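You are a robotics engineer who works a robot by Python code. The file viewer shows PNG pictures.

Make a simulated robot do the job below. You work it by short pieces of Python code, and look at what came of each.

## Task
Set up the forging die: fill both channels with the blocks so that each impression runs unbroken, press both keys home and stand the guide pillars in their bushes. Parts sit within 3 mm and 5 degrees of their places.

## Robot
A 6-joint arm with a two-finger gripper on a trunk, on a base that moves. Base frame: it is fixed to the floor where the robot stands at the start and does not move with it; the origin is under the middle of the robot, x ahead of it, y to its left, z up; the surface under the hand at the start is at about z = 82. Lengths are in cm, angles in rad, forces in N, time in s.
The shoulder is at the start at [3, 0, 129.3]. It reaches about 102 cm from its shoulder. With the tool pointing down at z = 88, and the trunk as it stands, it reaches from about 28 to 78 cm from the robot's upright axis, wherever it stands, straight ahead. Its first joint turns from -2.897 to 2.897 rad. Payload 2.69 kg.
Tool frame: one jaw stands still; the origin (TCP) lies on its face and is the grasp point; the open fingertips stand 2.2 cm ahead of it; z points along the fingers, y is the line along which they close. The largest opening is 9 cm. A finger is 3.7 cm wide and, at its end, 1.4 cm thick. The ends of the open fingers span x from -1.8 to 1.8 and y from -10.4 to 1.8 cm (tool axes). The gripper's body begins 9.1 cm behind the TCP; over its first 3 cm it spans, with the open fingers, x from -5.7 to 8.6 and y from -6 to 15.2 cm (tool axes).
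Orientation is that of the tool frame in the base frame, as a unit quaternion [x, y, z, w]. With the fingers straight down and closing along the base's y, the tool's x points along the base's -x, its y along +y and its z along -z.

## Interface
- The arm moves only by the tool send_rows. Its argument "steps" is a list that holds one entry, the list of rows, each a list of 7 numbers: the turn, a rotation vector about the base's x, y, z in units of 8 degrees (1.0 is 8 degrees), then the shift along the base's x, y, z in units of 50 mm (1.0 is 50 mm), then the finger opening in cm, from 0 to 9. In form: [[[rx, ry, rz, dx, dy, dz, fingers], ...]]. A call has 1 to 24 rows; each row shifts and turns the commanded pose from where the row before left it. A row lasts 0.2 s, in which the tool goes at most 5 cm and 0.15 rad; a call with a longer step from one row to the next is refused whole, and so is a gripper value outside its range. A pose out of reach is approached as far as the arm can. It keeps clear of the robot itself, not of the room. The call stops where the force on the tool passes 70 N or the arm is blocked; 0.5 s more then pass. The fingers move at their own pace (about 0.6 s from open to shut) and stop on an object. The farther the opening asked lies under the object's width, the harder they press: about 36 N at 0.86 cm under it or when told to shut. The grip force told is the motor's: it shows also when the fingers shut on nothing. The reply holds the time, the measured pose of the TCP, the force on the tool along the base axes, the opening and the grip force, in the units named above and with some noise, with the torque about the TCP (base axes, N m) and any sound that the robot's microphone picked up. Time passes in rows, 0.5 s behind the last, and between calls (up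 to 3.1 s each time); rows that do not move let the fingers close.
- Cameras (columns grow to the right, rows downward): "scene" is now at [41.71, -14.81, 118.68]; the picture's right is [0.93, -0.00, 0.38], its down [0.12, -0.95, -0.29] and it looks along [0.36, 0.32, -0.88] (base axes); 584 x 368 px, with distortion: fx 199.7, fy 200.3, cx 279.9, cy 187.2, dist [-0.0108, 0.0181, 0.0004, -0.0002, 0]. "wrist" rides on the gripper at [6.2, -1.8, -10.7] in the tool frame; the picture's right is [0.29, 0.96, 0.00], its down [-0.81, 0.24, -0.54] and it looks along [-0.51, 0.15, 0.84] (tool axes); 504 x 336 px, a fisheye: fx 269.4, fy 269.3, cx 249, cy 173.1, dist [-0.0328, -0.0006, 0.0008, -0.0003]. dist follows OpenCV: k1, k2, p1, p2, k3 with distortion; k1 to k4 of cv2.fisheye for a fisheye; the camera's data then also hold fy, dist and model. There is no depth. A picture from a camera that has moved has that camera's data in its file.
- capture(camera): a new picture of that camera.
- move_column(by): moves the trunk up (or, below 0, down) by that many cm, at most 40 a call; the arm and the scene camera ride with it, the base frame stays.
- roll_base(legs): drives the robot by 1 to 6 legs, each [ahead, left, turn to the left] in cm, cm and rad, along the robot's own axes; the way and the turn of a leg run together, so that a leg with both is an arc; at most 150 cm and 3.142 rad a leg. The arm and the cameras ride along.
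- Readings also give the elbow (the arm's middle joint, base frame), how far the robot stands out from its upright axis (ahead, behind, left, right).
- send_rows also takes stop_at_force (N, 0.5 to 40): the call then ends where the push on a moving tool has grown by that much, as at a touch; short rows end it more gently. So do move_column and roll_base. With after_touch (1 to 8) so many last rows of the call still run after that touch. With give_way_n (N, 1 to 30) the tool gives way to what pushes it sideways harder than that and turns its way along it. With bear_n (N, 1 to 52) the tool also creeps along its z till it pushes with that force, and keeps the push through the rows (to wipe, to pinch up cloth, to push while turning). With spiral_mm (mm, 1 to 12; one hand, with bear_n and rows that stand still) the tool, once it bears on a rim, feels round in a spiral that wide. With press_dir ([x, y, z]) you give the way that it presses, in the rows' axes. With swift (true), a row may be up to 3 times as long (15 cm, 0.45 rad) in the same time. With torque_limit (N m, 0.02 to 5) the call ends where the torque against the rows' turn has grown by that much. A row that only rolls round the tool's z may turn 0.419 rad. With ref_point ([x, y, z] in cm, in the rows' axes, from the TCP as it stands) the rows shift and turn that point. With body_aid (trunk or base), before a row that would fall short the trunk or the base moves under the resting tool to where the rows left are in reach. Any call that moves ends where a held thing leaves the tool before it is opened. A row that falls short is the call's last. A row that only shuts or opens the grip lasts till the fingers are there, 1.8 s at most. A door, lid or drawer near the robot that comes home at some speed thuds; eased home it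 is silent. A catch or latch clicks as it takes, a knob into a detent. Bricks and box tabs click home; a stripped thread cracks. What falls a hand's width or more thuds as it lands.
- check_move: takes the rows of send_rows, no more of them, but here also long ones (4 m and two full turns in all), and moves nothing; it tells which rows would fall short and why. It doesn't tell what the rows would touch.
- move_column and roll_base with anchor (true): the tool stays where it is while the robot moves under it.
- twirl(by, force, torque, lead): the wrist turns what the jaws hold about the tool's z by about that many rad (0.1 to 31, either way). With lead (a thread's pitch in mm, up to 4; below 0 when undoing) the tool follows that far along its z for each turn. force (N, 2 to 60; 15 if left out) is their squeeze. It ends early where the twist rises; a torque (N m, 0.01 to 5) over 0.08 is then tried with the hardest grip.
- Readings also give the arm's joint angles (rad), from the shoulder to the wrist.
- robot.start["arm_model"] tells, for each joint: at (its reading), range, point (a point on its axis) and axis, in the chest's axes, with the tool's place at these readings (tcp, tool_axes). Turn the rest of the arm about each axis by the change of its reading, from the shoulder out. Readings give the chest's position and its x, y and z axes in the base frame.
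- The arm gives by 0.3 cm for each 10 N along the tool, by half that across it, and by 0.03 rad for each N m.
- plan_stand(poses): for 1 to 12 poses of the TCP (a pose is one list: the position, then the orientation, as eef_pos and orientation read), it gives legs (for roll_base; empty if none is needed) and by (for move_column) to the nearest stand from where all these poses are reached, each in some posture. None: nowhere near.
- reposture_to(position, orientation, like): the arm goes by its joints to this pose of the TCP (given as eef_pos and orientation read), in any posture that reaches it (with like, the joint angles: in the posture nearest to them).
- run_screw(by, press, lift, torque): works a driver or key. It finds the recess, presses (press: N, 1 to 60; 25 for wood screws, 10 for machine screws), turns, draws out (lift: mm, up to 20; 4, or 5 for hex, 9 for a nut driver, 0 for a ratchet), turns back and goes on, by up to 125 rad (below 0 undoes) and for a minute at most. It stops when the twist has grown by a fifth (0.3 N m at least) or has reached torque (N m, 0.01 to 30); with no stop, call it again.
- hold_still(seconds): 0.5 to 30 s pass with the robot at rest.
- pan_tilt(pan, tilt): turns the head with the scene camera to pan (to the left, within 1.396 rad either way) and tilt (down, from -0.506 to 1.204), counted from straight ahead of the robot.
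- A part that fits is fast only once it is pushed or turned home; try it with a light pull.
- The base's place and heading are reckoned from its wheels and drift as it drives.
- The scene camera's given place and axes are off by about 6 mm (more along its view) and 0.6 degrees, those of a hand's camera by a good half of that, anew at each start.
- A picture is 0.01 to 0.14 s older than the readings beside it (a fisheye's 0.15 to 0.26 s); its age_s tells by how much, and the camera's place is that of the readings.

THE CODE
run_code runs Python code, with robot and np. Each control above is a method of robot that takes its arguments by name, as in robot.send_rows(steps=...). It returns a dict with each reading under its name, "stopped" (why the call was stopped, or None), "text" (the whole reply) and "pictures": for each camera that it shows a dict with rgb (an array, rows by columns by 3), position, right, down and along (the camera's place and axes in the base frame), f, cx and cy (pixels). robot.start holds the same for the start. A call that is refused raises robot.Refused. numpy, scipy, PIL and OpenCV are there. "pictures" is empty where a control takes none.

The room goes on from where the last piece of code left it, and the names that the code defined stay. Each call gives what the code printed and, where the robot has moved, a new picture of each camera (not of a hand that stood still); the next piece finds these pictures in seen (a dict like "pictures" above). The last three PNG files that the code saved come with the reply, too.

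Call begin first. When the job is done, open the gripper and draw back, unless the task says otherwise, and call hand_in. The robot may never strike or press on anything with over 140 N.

Request:
begin()

```text
The code runs in /workdir/runs/start0.
time: 0.0
eef_pos: [38.56, -29.21, 109.99]
orientation: [0.0, 1.0, 0.001, -0.002]
ft_force: [0.4, -0.3, 0.6]
wrist_torque: [0.0, 0.02, 0.0]
width: 9.0
grip_force: 0.1
joint angles: [0.688, 0.478, 0.0, 2.094, 0.0, 0.567, -0.689]
elbow: [20.18, -14.04, 163.63]
trunk travel left (down, up): [-36.1, 17.9]
robot x, y, heading: [-0.58, 0.23, -0.005]
stands out: [45.7, 27.0, 27.0, 39.9]
chest position: [0.28, -0.23, 129.17]
chest axes: [[1.0, 0.0, -0.0023], [0.0, 1.0, 0.0016], [0.0023, -0.0016, 1.0]]
head pan, tilt: [-0.389, -0.323]
at 0 s; pictures: scene, wrist
```

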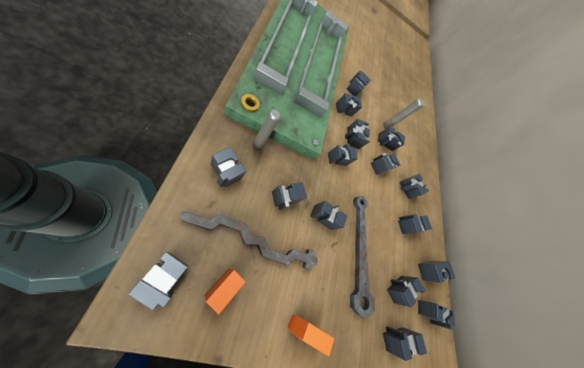

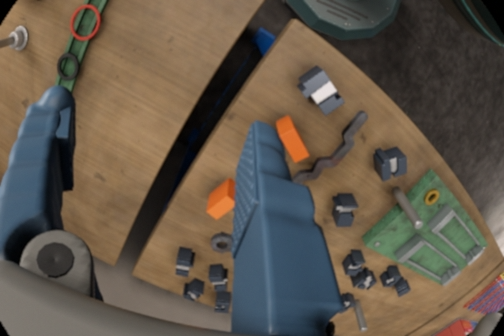

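```python
import numpy as np, cv2, os
from PIL import Image
s=robot.start
for k,v in s.items():
    if k!='pictures': print(k, v)
for c,p in s['pictures'].items():
    print(c,{k:v for k,v in p.items() if k!='rgb'})
print(os.getcwd(), os.listdir('.'))
im=Image.fromarray(s['pictures']['scene']['rgb']); im.resize((im.width*3,im.height*3),Image.LANCZOS).save('a.png')
im=Image.fromarray(s['pictures']['wrist']['rgb']); im.resize((im.width*3,im.height*3),Image.LANCZOS).save('b.png')
print([m for m in dir(robot) if not m.startswith('_')])
```

```text
stopped None
text time: 0.0
eef_pos: [38.56, -29.21, 109.99]
orientation: [0.0, 1.0, 0.001, -0.002]
ft_force: [0.4, -0.3, 0.6]
wrist_torque: [0.0, 0.02, 0.0]
width: 9.0
grip_force: 0.1
joint angles: [0.688, 0.478, 0.0, 2.094, 0.0, 0.567, -0.689]
elbow: [20.18, -14.04, 163.63]
trunk travel left (down, up): [-36.1, 17.9]
robot x, y, heading: [-0.58, 0.23, -0.005]
stands out: [45.7, 27.0, 27.0, 39.9]
chest position: [0.28, -0.23, 129.17]
chest axes: [[1.0, 0.0, -0.0023], [0.0, 1.0, 0.0016], [0.0023, -0.0016, 1.0]]
head pan, tilt: [-0.389, -0.323]
time 0.0
eef_pos [38.56, -29.21, 109.99]
orientation [0.0, 1.0, 0.001, -0.002]
ft_force [0.4, -0.3, 0.6]
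wrist_torque [0.0, 0.02, 0.0]
width 9.0
grip_force 0.1
joint angles [0.688, 0.478, 0.0, 2.094, 0.0, 0.567, -0.689]
elbow [20.18, -14.04, 163.63]
trunk travel left (down, up) [-36.1, 17.9]
robot x, y, heading [-0.58, 0.23, -0.005]
stands out [45.7, 27.0, 27.0, 39.9]
chest position [0.28, -0.23, 129.17]
chest axes [[1.0, 0.0, -0.0023], [0.0, 1.0, 0.0016], [0.0023, -0.0016, 1.0]]
head pan, tilt [-0.389, -0.323]
arm_model {'at': [0.68836, 0.47839, 0.0, 2.09422, 0.0007, 0.56758, -0.68906], 'range': [[-2.86234, 2.86234], [-1.46608, 2.05949], [0.0, 0.0], [0.03491, 2.56563], [-2.86234, 2.86234], [-2.00713, 2.00713], [-3.00197, 3.00197]], 'point': [[2.75, 0.17, -17.24], [2.71, 0.2, 0.07], [7.01, -3.34, 10.89], [19.76, -13.84, 34.32], [27.33, -20.07, 26.38], [37.97, -28.81, 4.97], [38.0, -28.83, -2.03]], 'axis': [[0.0023, -0.0016, -1.0], [0.6353, 0.7723, 0.0002], [0.0, 0.0, 0.0], [0.6353, 0.7723, 0.0002], [0.4179, -0.3436, -0.841], [0.6358, 0.7719, 0.0006], [0.0035, -0.0021, -1.0]], 'slides': [False, False, False, False, False, False, False], 'tcp': [38.06, -28.86, -18.83], 'tool_axes': [[-1.0, 0.0, -0.0035], [0.0, 1.0, -0.0021], [0.0035, -0.0021, -1.0]]}
scene {'position': array([ 41.71, -14.81, 118.68]), 'right': array([ 9.257e-01, -4.000e-04,  3.782e-01]), 'down': array([ 0.1199, -0.9482, -0.2943]), 'along': array([ 0.3587,  0.3178, -0.8777]), 'f': 199.7, 'cx': 279.9, 'cy': 187.2, 'fy': 200.3, 'dist': array([-0.0108,  0.0181,  0.0004, -0.0002,  0.    ]), 'model': 'radial', 'age_s': 0.039}
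wrist {'position': array([ 32.49, -31.14, 120.79]), 'right': array([-0.287 ,  0.9579,  0.0018]), 'down': array([0.809 , 0.2415, 0.5358]), 'along': array([ 0.5129,  0.1552, -0.8443]), 'f': 269.4, 'cx': 249.0, 'cy': 173.1, 'fy': 269.3, 'dist': array([-0.0328, -0.0006,  0.0008, -0.0003]), 'model': 'fisheye', 'age_s': 0.161}
/workdir/runs/start0 ['now.json', '.link', '.new', '.mark', '.shown', 'printed.txt', 'pics']
['Refused', 'start']
at 0 s; pictures: a.png, b.png
```

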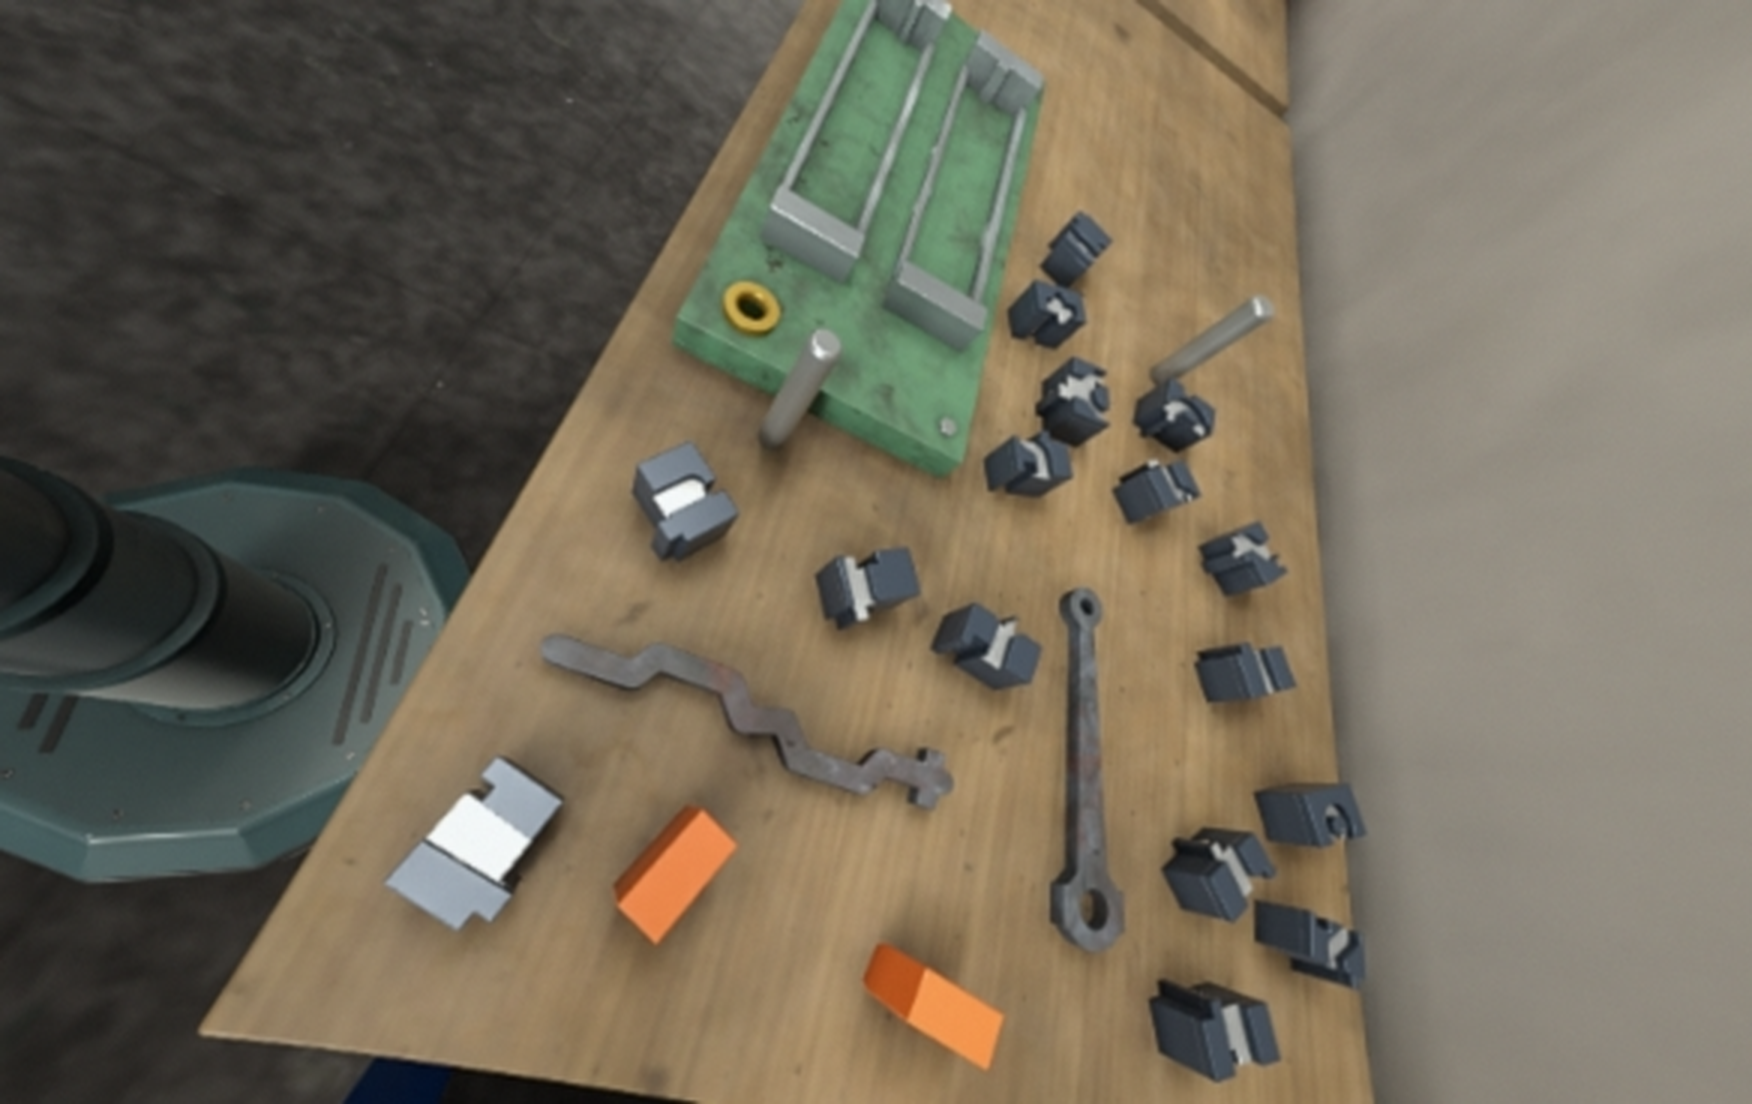

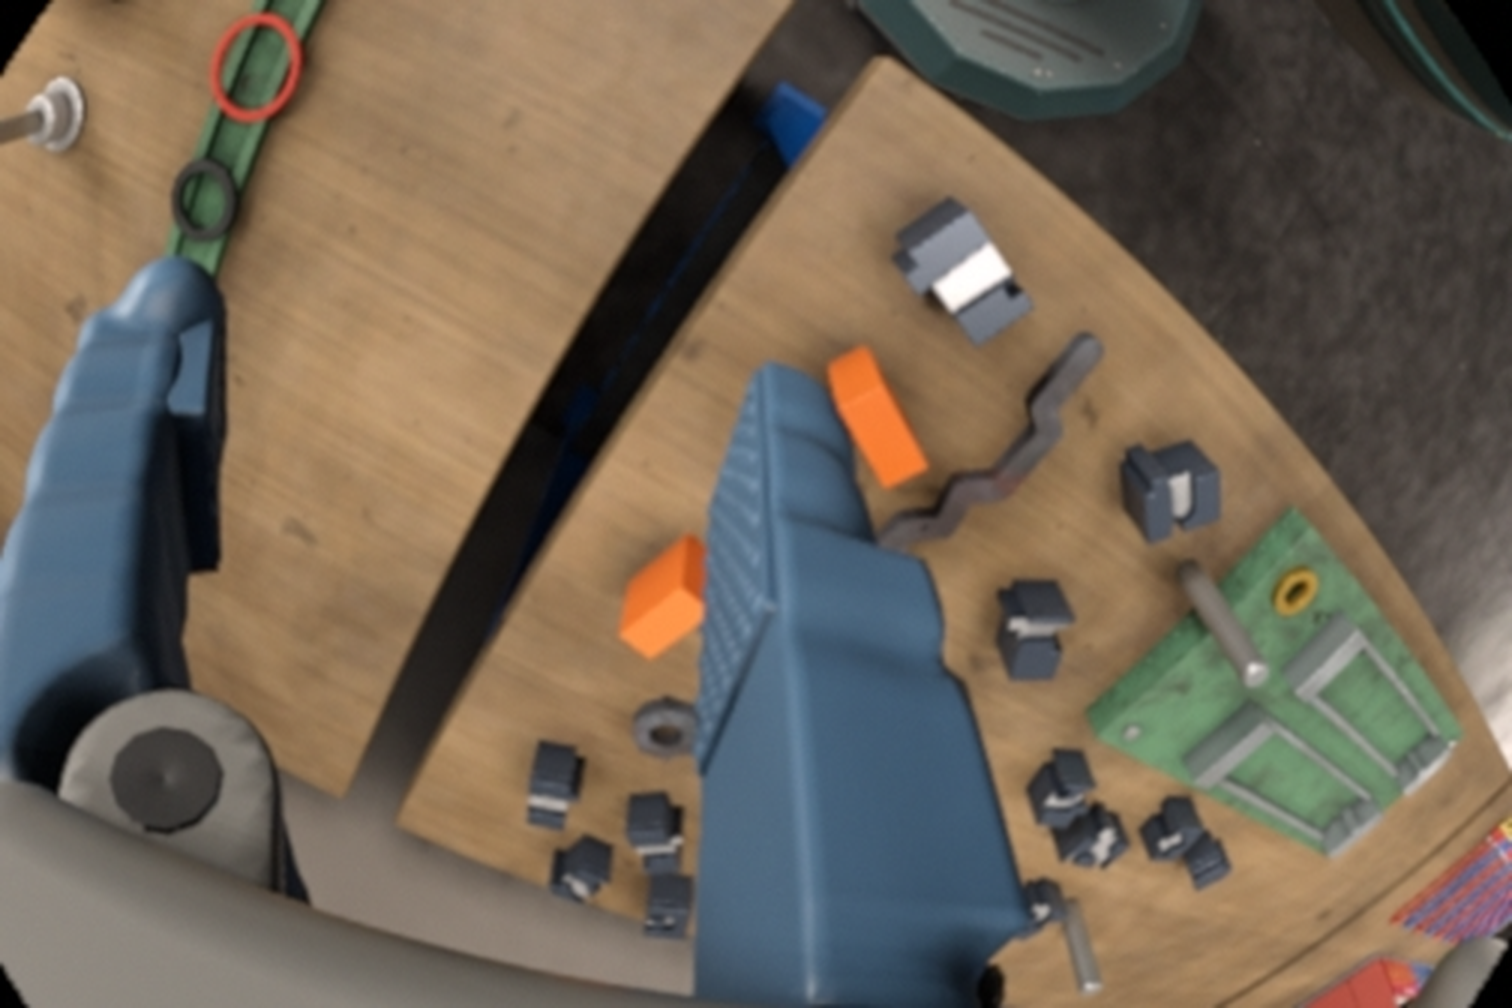

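```python
import time
lib = r'''
import numpy as np, cv2, pickle, os
from PIL import Image, ImageDraw
from scipy.spatial.transform import Rotation as Rot
def camR(p):
    R=np.array([p['right'],p['down'],p['along']],float)
    u,s,vt=np.linalg.svd(R); return u@vt
def proj(p,P):
    P=np.asarray(P,float); sh=P.shape[:-1]
    Q=(P.reshape(-1,3)-np.array(p['position']))@camR(p).T
    d=p['dist']
    if p['model']=='radial':
        z=np.maximum(Q[:,2],1e-3); x=Q[:,0]/z; y=Q[:,1]/z; r2=x*x+y*y
        k=1+d[0]*r2+d[1]*r2**2+d[4]*r2**3
        xd=x*k+2*d[2]*x*y+d[3]*(r2+2*x*x); yd=y*k+d[2]*(r2+2*y*y)+2*d[3]*x*y
    else:
        r=np.hypot(Q[:,0],Q[:,1])+1e-12; t=np.arctan2(r,Q[:,2]); t2=t*t
        td=t*(1+d[0]*t2+d[1]*t2**2+d[2]*t2**3+d[3]*t2**4)
        xd=Q[:,0]/r*td; yd=Q[:,1]/r*td
    return np.stack([p['f']*xd+p['cx'],p['fy']*yd+p['cy']],-1).reshape(sh+(2,))
def ray(p,uv):
    uv=np.asarray(uv,float); sh=uv.shape[:-1]; uv=uv.reshape(-1,2)
    xd=(uv[:,0]-p['cx'])/p['f']; yd=(uv[:,1]-p['cy'])/p['fy']; d=p['dist']
    if p['model']=='radial':
        x=xd.copy(); y=yd.copy()
        for i in range(30):
            r2=x*x+y*y; k=1+d[0]*r2+d[1]*r2**2+d[4]*r2**3
            x=(xd-2*d[2]*x*y-d[3]*(r2+2*x*x))/k; y=(yd-d[2]*(r2+2*y*y)-2*d[3]*x*y)/k
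        Q=np.stack([x,y,np.ones_like(x)],-1)
    else:
        td=np.hypot(xd,yd)+1e-12; t=td.copy()
        for i in range(30):
            t2=t*t; t=td/(1+d[0]*t2+d[1]*t2**2+d[2]*t2**3+d[3]*t2**4)
        Q=np.stack([np.sin(t)*xd/td,np.sin(t)*yd/td,np.cos(t)],-1)
    Q/=np.linalg.norm(Q,axis=1,keepdims=True)
    return (Q@camR(p)).reshape(sh+(3,))
def onz(p,uv,z):
    r=ray(p,uv); o=np.array(p['position'])
    return o+r*((z-o[2])/r[...,2:3])
def tri(obs):
    A=np.zeros((3,3)); b=np.zeros(3)
    for p,uv in obs:
        r=ray(p,uv); M=np.eye(3)-np.outer(r,r); A+=M; b+=M@np.array(p['position'])
    X=np.linalg.solve(A,b)
    return X,[float(np.linalg.norm(proj(p,X)-np.array(uv))) for p,uv in obs]
def ortho(p,x0,x1,y0,y1,z,s=20,grid=0):
    # picture: up = +x, left = +y
    xs=x1-(np.arange(int(round((x1-x0)*s)))+.5)/s; ys=y1-(np.arange(int(round((y1-y0)*s)))+.5)/s
    X,Y=np.meshgrid(xs,ys,indexing='ij')
    uv=proj(p,np.stack([X,Y,np.full_like(X,z)],-1)).astype(np.float32)
    im=cv2.remap(p['rgb'],uv[...,0],uv[...,1],cv2.INTER_CUBIC)
    if grid:
        im=im.copy()
        for x in np.arange(np.ceil(x0/grid)*grid,x1,grid):
            r=int((x1-x)*s); 
            if 0<=r<im.shape[0]:
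                im[r,::3]=(0,255,255); cv2.putText(im,'%g'%x,(2,r-2),0,0.45,(255,255,0),1,cv2.LINE_AA)
        for y in np.arange(np.ceil(y0/grid)*grid,y1,grid):
            c=int((y1-y)*s)
            if 0<=c<im.shape[1]:
                im[::3,c]=(0,255,255); cv2.putText(im,'%g'%y,(c+2,12),0,0.45,(255,255,0),1,cv2.LINE_AA)
    return im
def save(im,name,k=1):
    im=Image.fromarray(np.ascontiguousarray(im))
    if k!=1: im=im.resize((int(im.width*k),int(im.height*k)),Image.LANCZOS)
    im.save(name)
'''
open('lib.py','w').write(lib); exec(lib)
S0=s['pictures']['scene']; W0=s['pictures']['wrist']
save(ortho(S0,20,95,-45,55,82,14,5),'a.png')
save(ortho(W0,20,95,-60,40,82,14,5),'b.png')
```

```text
at 0 s; pictures: a.png, b.png
```

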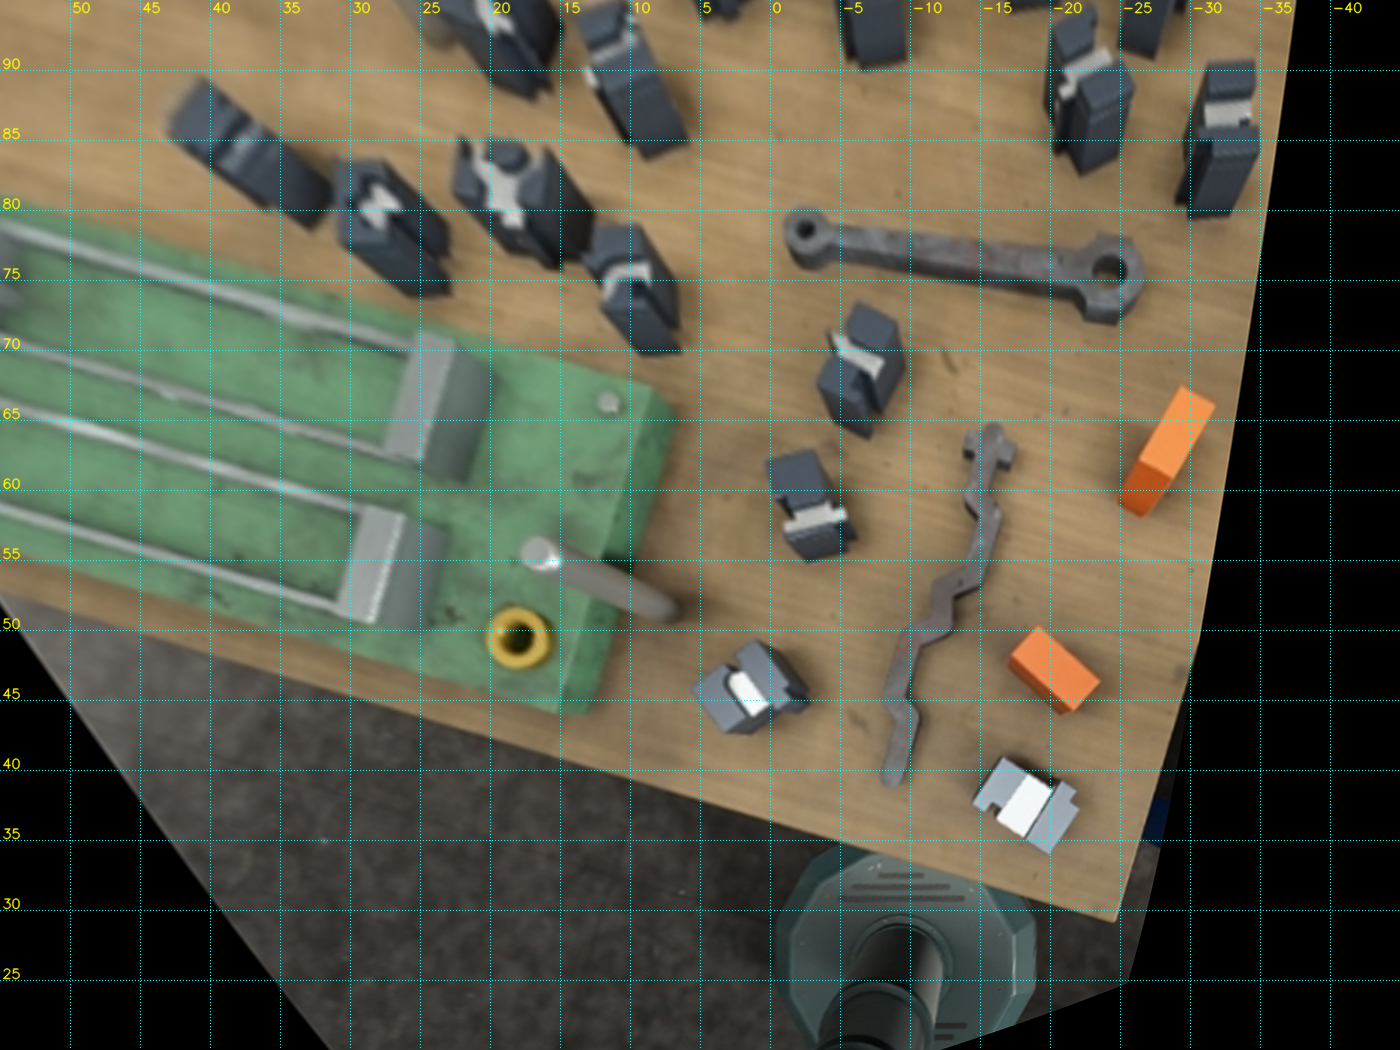

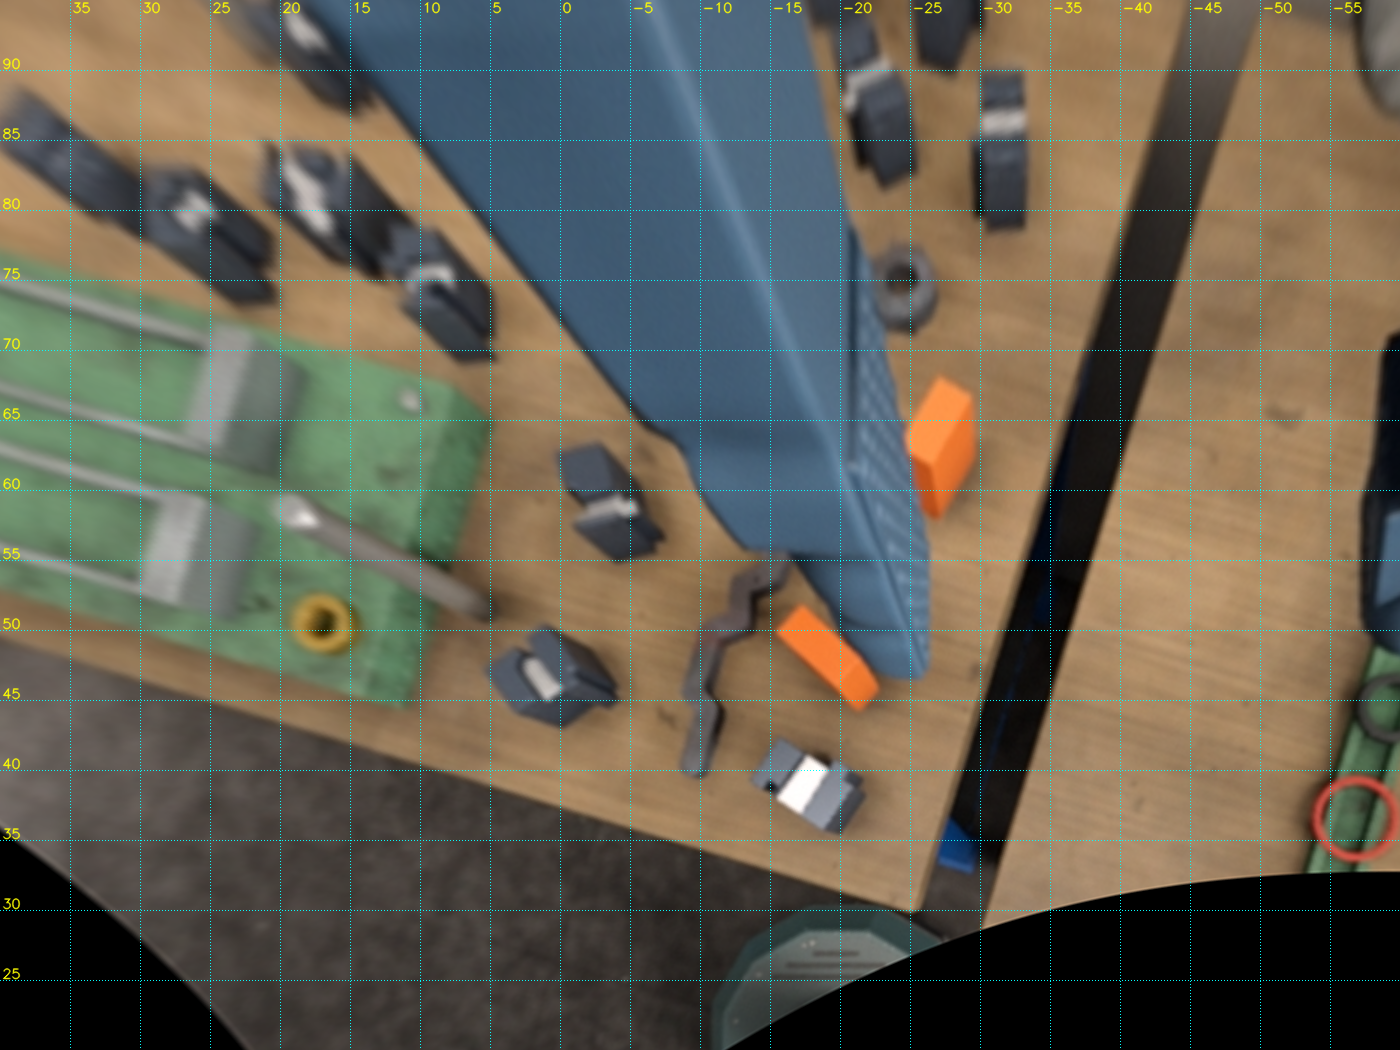

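```python
ALL=[]
def cap(c):
    r=robot.capture(camera=c); p=r['pictures'][c]; p['cam']=c; p['eef']=(r.get('eef_pos'),r.get('orientation')); p['base']=r.get('robot x, y, heading'); ALL.append(p); return p
r=robot.pan_tilt(pan=0.0,tilt=-0.323)
print(r['text']); print(r.keys())
p=cap('scene'); print({k:v for k,v in p.items() if k!='rgb'})
save(p['rgb'],'a.png',3)
```

```text
time: 1.3
eef_pos: [38.57, -29.22, 109.96]
orientation: [0.0, 1.0, 0.001, -0.002]
ft_force: [0.4, 0.2, 0.3]
wrist_torque: [0.03, 0.01, -0.01]
width: 9.0
grip_force: 0.0
joint angles: [0.689, 0.48, 0.0, 2.093, 0.002, 0.569, -0.689]
elbow: [20.17, -14.23, 163.34]
trunk travel left (down, up): [-36.1, 17.9]
robot x, y, heading: [-0.58, 0.23, -0.005]
stands out: [44.9, 27.0, 27.0, 39.9]
chest position: [0.28, -0.23, 129.17]
chest axes: [[1.0, 0.0, -0.0023], [0.0, 1.0, 0.0015], [0.0023, -0.0015, 1.0]]
head pan, tilt: [0.0, -0.323]
dict_keys(['stopped', 'text', 'time', 'eef_pos', 'orientation', 'ft_force', 'wrist_torque', 'width', 'grip_force', 'joint angles', 'elbow', 'trunk travel left (down, up)', 'robot x, y, heading', 'stands out', 'chest position', 'chest axes', 'head pan, tilt', 'pictures'])
{'position': array([ 38.58, -14.83, 118.04]), 'right': array([ 1.    ,  0.    , -0.0024]), 'down': array([-8.000e-04, -9.478e-01, -3.188e-01]), 'along': array([-0.0023,  0.3188, -0.9478]), 'f': 199.7, 'cx': 279.9, 'cy': 187.2, 'fy': 200.3, 'dist': array([-0.0108,  0.0181,  0.0004, -0.0002,  0.    ]), 'model': 'radial', 'age_s': 0.038, 'cam': 'scene', 'eef': (None, None), 'base': None}
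at 1 s; pictures: scene, wrist, a.png
```

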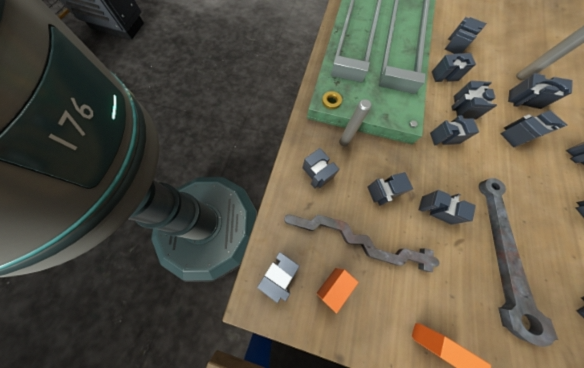

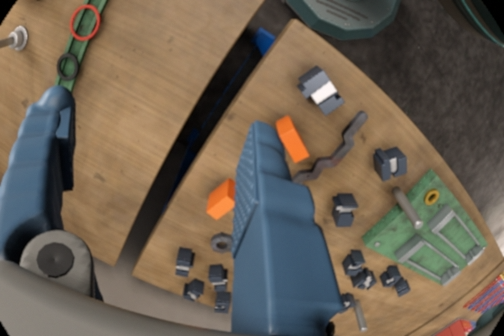

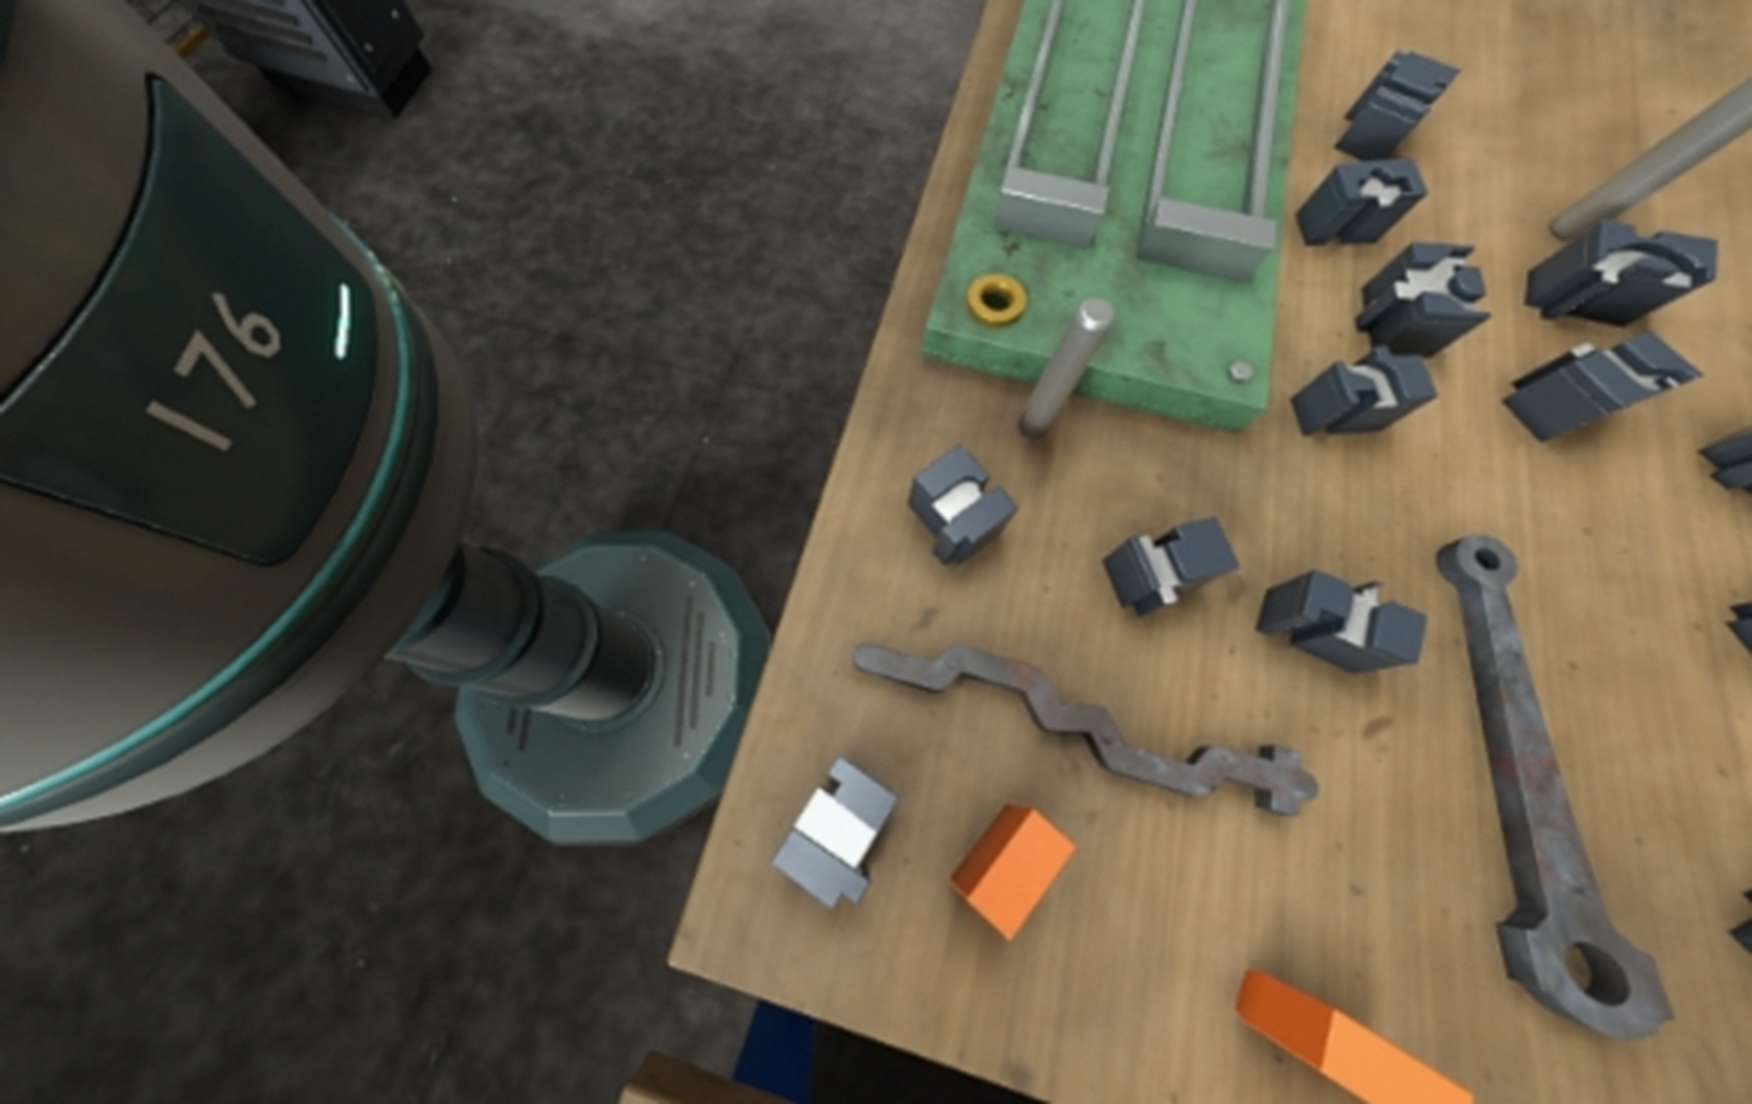

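```python
r=robot.send_rows(steps=[[[0,0,0,0,0,0.8,9],[0,0,0,0,0,0.8,9]]])
print(r['text'])
for c,p in r['pictures'].items(): print(c,{k:v for k,v in p.items() if k!='rgb'})
```

```text
time: 2.1
eef_pos: [38.49, -29.3, 117.98]
orientation: [0.0, 1.0, 0.001, -0.001]
ft_force: [0.6, 0.3, -0.4]
wrist_torque: [0.0, 0.0, -0.03]
width: 9.0
grip_force: 0.0
joint angles: [0.689, 0.333, 0.0, 2.046, 0.002, 0.763, -0.691]
elbow: [16.17, -10.6, 166.59]
joints allow a turn about the tool's z of: [3.665, -2.269]
trunk travel left (down, up): [-36.1, 17.9]
robot x, y, heading: [-0.58, 0.23, -0.005]
stands out: [44.8, 27.0, 27.0, 40.0]
chest position: [0.23, -0.2, 129.17]
chest axes: [[1.0, 0.0, -0.0019], [0.0, 1.0, 0.0013], [0.0019, -0.0013, 1.0]]
head pan, tilt: [0.0, -0.323]
at 2 s; pictures: scene, wrist
```

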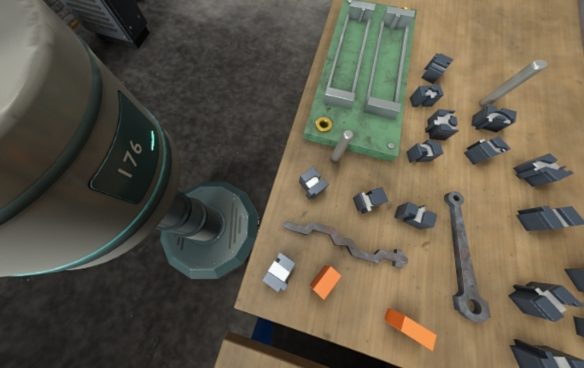

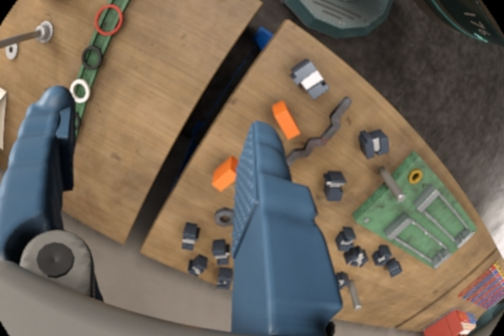

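```python
for c,p in seen.items(): print(c,{k:v for k,v in p.items() if k!='rgb'})
r=robot.pan_tilt(pan=0.0,tilt=0.6)
print(r['text'])
p=cap('scene'); print({k:v for k,v in p.items() if k!='rgb'})
save(p['rgb'],'a.png',3)
```

```text
scene {'position': array([ 38.52, -14.86, 126.03]), 'right': array([ 1.0e+00, -3.0e-04, -1.1e-03]), 'down': array([-6.000e-04, -9.480e-01, -3.183e-01]), 'along': array([-0.001 ,  0.3183, -0.948 ]), 'f': 199.7, 'cx': 279.9, 'cy': 187.2, 'fy': 200.3, 'dist': array([-0.0108,  0.0181,  0.0004, -0.0002,  0.    ]), 'model': 'radial', 'age_s': 0.041}
wrist {'position': array([ 32.35, -31.12, 128.71]), 'right': array([-2.891e-01,  9.573e-01,  1.000e-04]), 'down': array([0.809 , 0.2442, 0.5348]), 'along': array([ 0.5119,  0.1547, -0.845 ]), 'f': 269.4, 'cx': 249.0, 'cy': 173.1, 'fy': 269.3, 'dist': array([-0.0328, -0.0006,  0.0008, -0.0003]), 'model': 'fisheye', 'age_s': 0.164}
time: 3.7
eef_pos: [38.44, -29.31, 118.02]
orientation: [0.0, 1.0, 0.001, -0.002]
ft_force: [0.3, 0.3, -0.3]
wrist_torque: [-0.04, 0.01, -0.02]
width: 9.0
grip_force: 0.1
joint angles: [0.691, 0.332, 0.0, 2.046, 0.0, 0.764, -0.691]
elbow: [16.17, -10.6, 166.59]
trunk travel left (down, up): [-36.1, 17.9]
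robot x, y, heading: [-0.58, 0.23, -0.005]
stands out: [44.8, 27.0, 27.0, 40.0]
chest position: [0.26, -0.21, 129.17]
chest axes: [[1.0, 0.0, -0.0021], [0.0, 1.0, 0.0014], [0.0021, -0.0014, 1.0]]
head pan, tilt: [0.0, 0.599]
{'position': array([ 38.48, -23.62, 125.03]), 'right': array([ 1.    ,  0.    , -0.0025]), 'down': array([ 0.0014, -0.8273,  0.5618]), 'along': array([-0.0021, -0.5618, -0.8273]), 'f': 199.7, 'cx': 279.9, 'cy': 187.2, 'fy': 200.3, 'dist': array([-0.0108,  0.0181,  0.0004, -0.0002,  0.    ]), 'model': 'radial', 'age_s': 0.035, 'cam': 'scene', 'eef': (None, None), 'base': None}
at 4 s; pictures: scene, wrist, a.png
```

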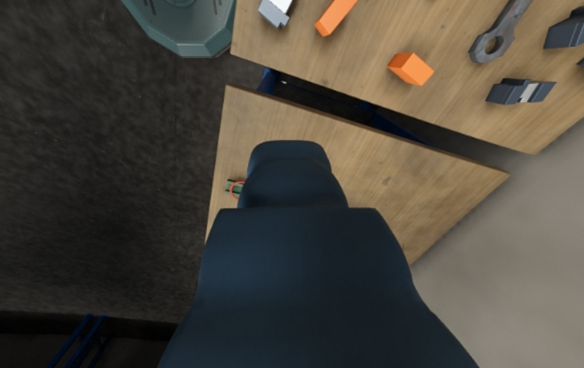

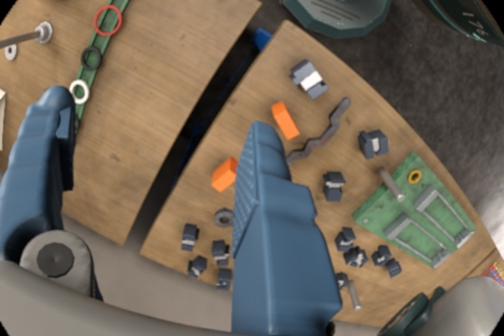

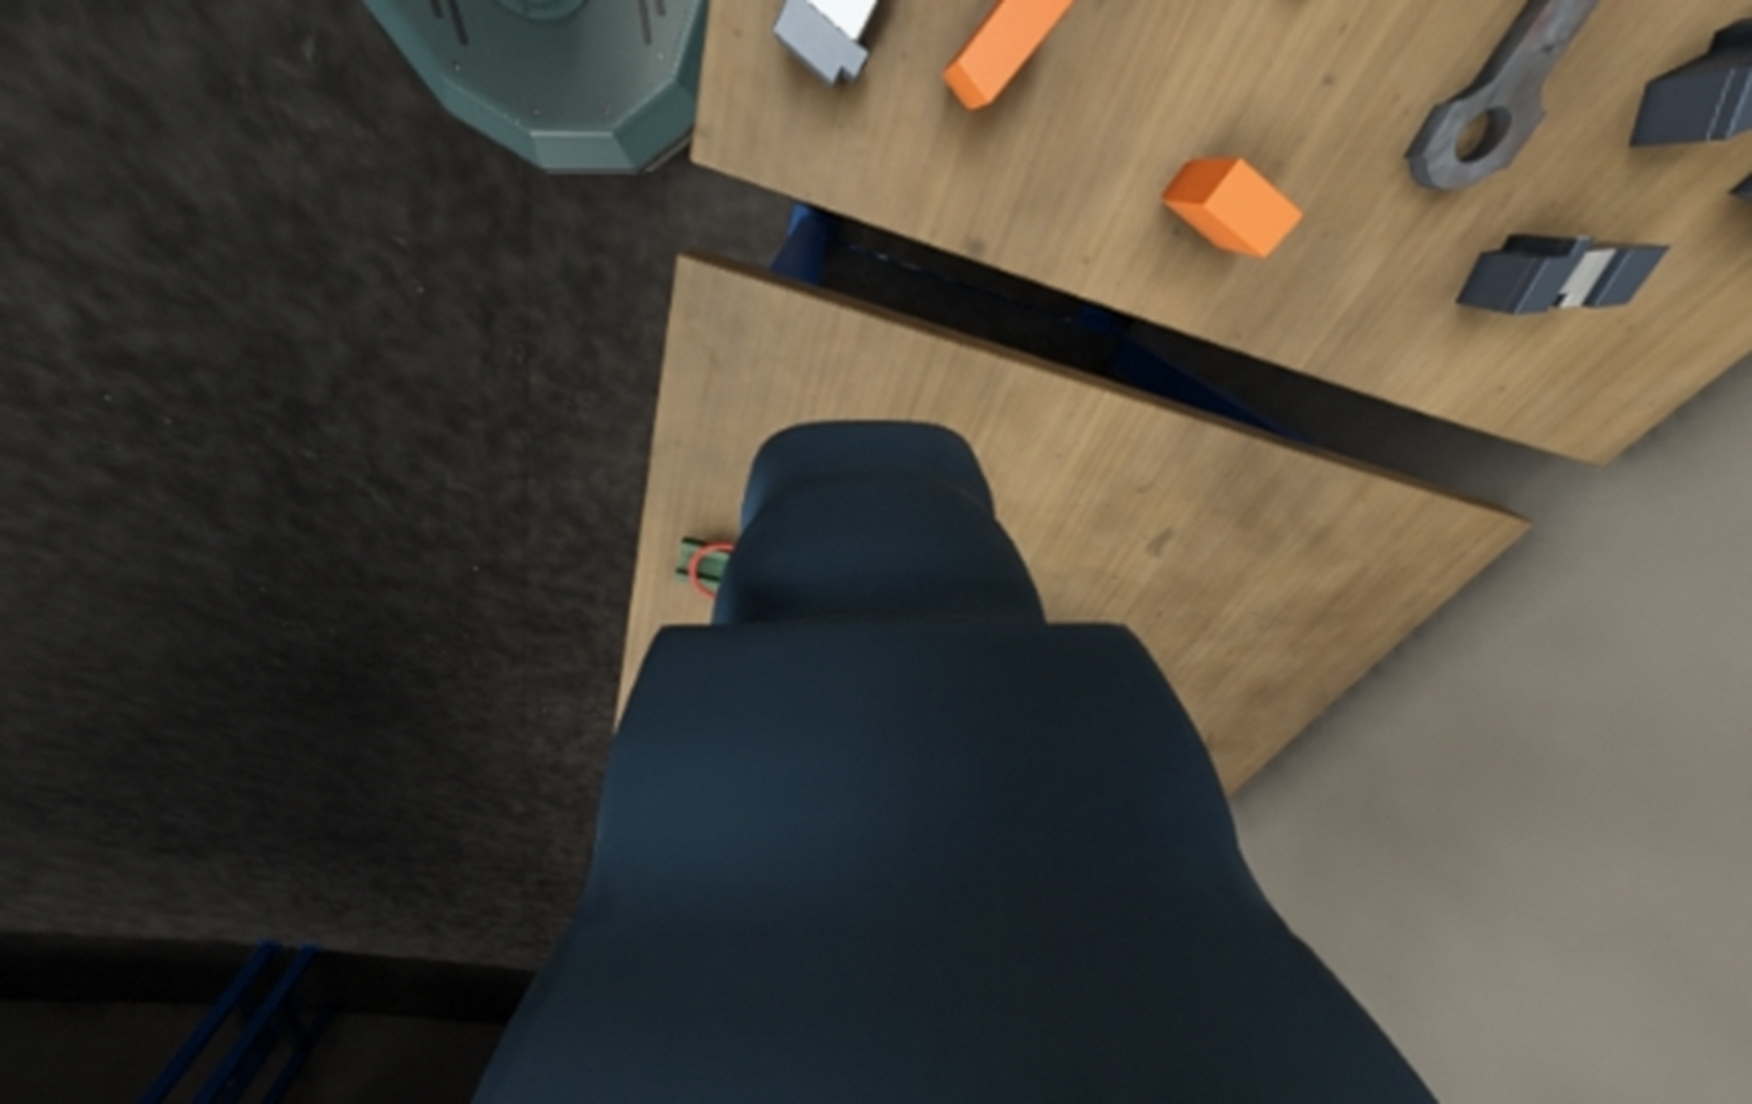

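```python
lib2 = r'''
ST={}
def upd(r):
    if r.get('eef_pos') is not None:
        for k,v in r.items():
            if k not in('pictures',): ST[k]=v
    for c,p in r.get('pictures',{}).items():
        p['cam']=c; p['eef']=(np.array(ST['eef_pos']),np.array(ST['orientation'])); p['base']=ST['robot x, y, heading']; p['pt']=ST['head pan, tilt']; p['width']=ST['width']
    return r
def cap(c):
    r=upd(robot.capture(camera=c)); p=r['pictures'][c]; p['id']=len(ALL); ALL.append(p); return p
def pt(pan,tilt): return upd(robot.pan_tilt(pan=pan,tilt=tilt))
def hold(t=0.5): return upd(robot.hold_still(seconds=t))
R0=Rot.from_matrix(np.diag([-1.,1,-1]))
def Ryaw(deg): return Rot.from_euler('z',deg,degrees=True)*R0
def curR(): return Rot.from_quat(ST['orientation'])
def curP(): return np.array(ST['eef_pos'],float)
def yaw_of(R):
    y=R.as_matrix()[:,1]; return np.degrees(np.arctan2(-y[0],y[1]))
def brief(r=None):
    z=curR().as_matrix()[:,2]
    print('t',ST['time'],'pos',ST['eef_pos'],'yaw %.2f'%yaw_of(curR()),'z-axis',np.round(z,3),'F',ST['ft_force'],'T',ST['wrist_torque'],'w',ST['width'],'g',ST['grip_force'],'STOP:' if ST['stopped'] else '',ST['stopped'] or '')
    for l in ST['text'].split('\n'):
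        k=l.split(':')[0]
        if k not in('time','eef_pos','orientation','ft_force','wrist_torque','width','grip_force','joint angles','elbow','trunk travel left (down, up)','robot x, y, heading','stands out','chest position','chest axes','head pan, tilt',"joints allow a turn about the tool's z of"): print('   |',l)
G={'w':9.0}
def mkrows(dp,rv,w,step=4.0,rstep=0.14,nmin=1):
    dp=np.array(dp,float); rv=np.array(rv,float)
    n=int(max(nmin,np.ceil(np.linalg.norm(dp)/step-1e-9),np.ceil(np.linalg.norm(rv)/rstep-1e-9)))
    return [[*map(float,np.degrees(rv)/8/n),*map(float,dp/5/n),float(w)] for i in range(n)]
def send(rows,**kw):
    r=None
    for i in range(0,len(rows),24):
        r=upd(robot.send_rows(steps=[rows[i:i+24]],**kw))
        if r['stopped']: break
    G['w']=rows[-1][6]
    return r
def rel(dp,rv=(0,0,0),w=None,step=4.0,rstep=0.14,nmin=1,**kw):
    return send(mkrows(dp,rv,G['w'] if w is None else w,step,rstep,nmin),**kw)
def rot_to(R,P=None):
    # rotation vector from the present orientation to R, the way round that the last joint allows
    rv=(R*curR().inv()).as_rotvec()
    if np.linalg.norm(rv)>0.3 and abs(rv[2])>0.9*np.linalg.norm(rv):
        b=ST['robot x, y, heading']; c=curP(); P=c if P is None else P
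        a0=np.arctan2(c[1]-b[1],c[0]-b[0]); a1=np.arctan2(P[1]-b[1],P[0]-b[0])
        j=ST['joint angles'][6]+(a1-a0)-rv[2]
        if abs(j)>np.pi:
            n=np.linalg.norm(rv); rv=rv/n*(n-2*np.pi)
    return rv
def goto(P,R=None,w=None,step=4.0,rstep=0.14,fix=1,check=True,**kw):
    P=np.array(P,float)
    if R is None: R=curR()
    elif np.isscalar(R): R=Ryaw(R)
    w=G['w'] if w is None else w
    rows=mkrows(P-curP(),rot_to(R,P),w,step,rstep)
    r=send(rows,**kw)
    for i in range(fix):
        if r['stopped']: break
        e=P-curP(); rv=(R*curR().inv()).as_rotvec()
        if np.linalg.norm(e)>2 or np.linalg.norm(rv)>0.1: print('fell short',e,rv); break
        if np.linalg.norm(e)<0.08 and np.linalg.norm(rv)<0.005: break
        r=send(mkrows(e,rv,w),**kw)
    if r['stopped']: print('STOPPED',r['stopped'])
    return r
'''
open('lib2.py','w').write(lib2); exec(lib2)
pt(1.1,-0.4)
p=cap('scene'); save(p['rgb'],'a.png',2.5); P_back=p
pt(0,0)
p=cap('scene'); save(p['rgb'],'b.png',2.5)
print(p['position'],ST['eef_pos'])
def pose(P,yaw): return [*map(float,P),*map(float,Ryaw(yaw).as_quat())]
for ps in ([pose((95,-25,86),0)],[pose((95,-25,86),0),pose((60,50,90),0),pose((37,-18,86),0)],[pose((85,-30,86),0),pose((70,45,90),0),pose((37,-18,86),0)]):
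    r=robot.plan_stand(poses=ps); print(r['text'])
```

```text
[ 38.46 -17.78 124.79] [38.44, -29.31, 118.02]
legs: None
by: None
legs: None
by: None
legs: [[30.0, 15.0, 0.0], [0.0, 0.0, -0.262]]
by: 10.0
at 7 s; pictures: scene, wrist, a.png, b.png
```

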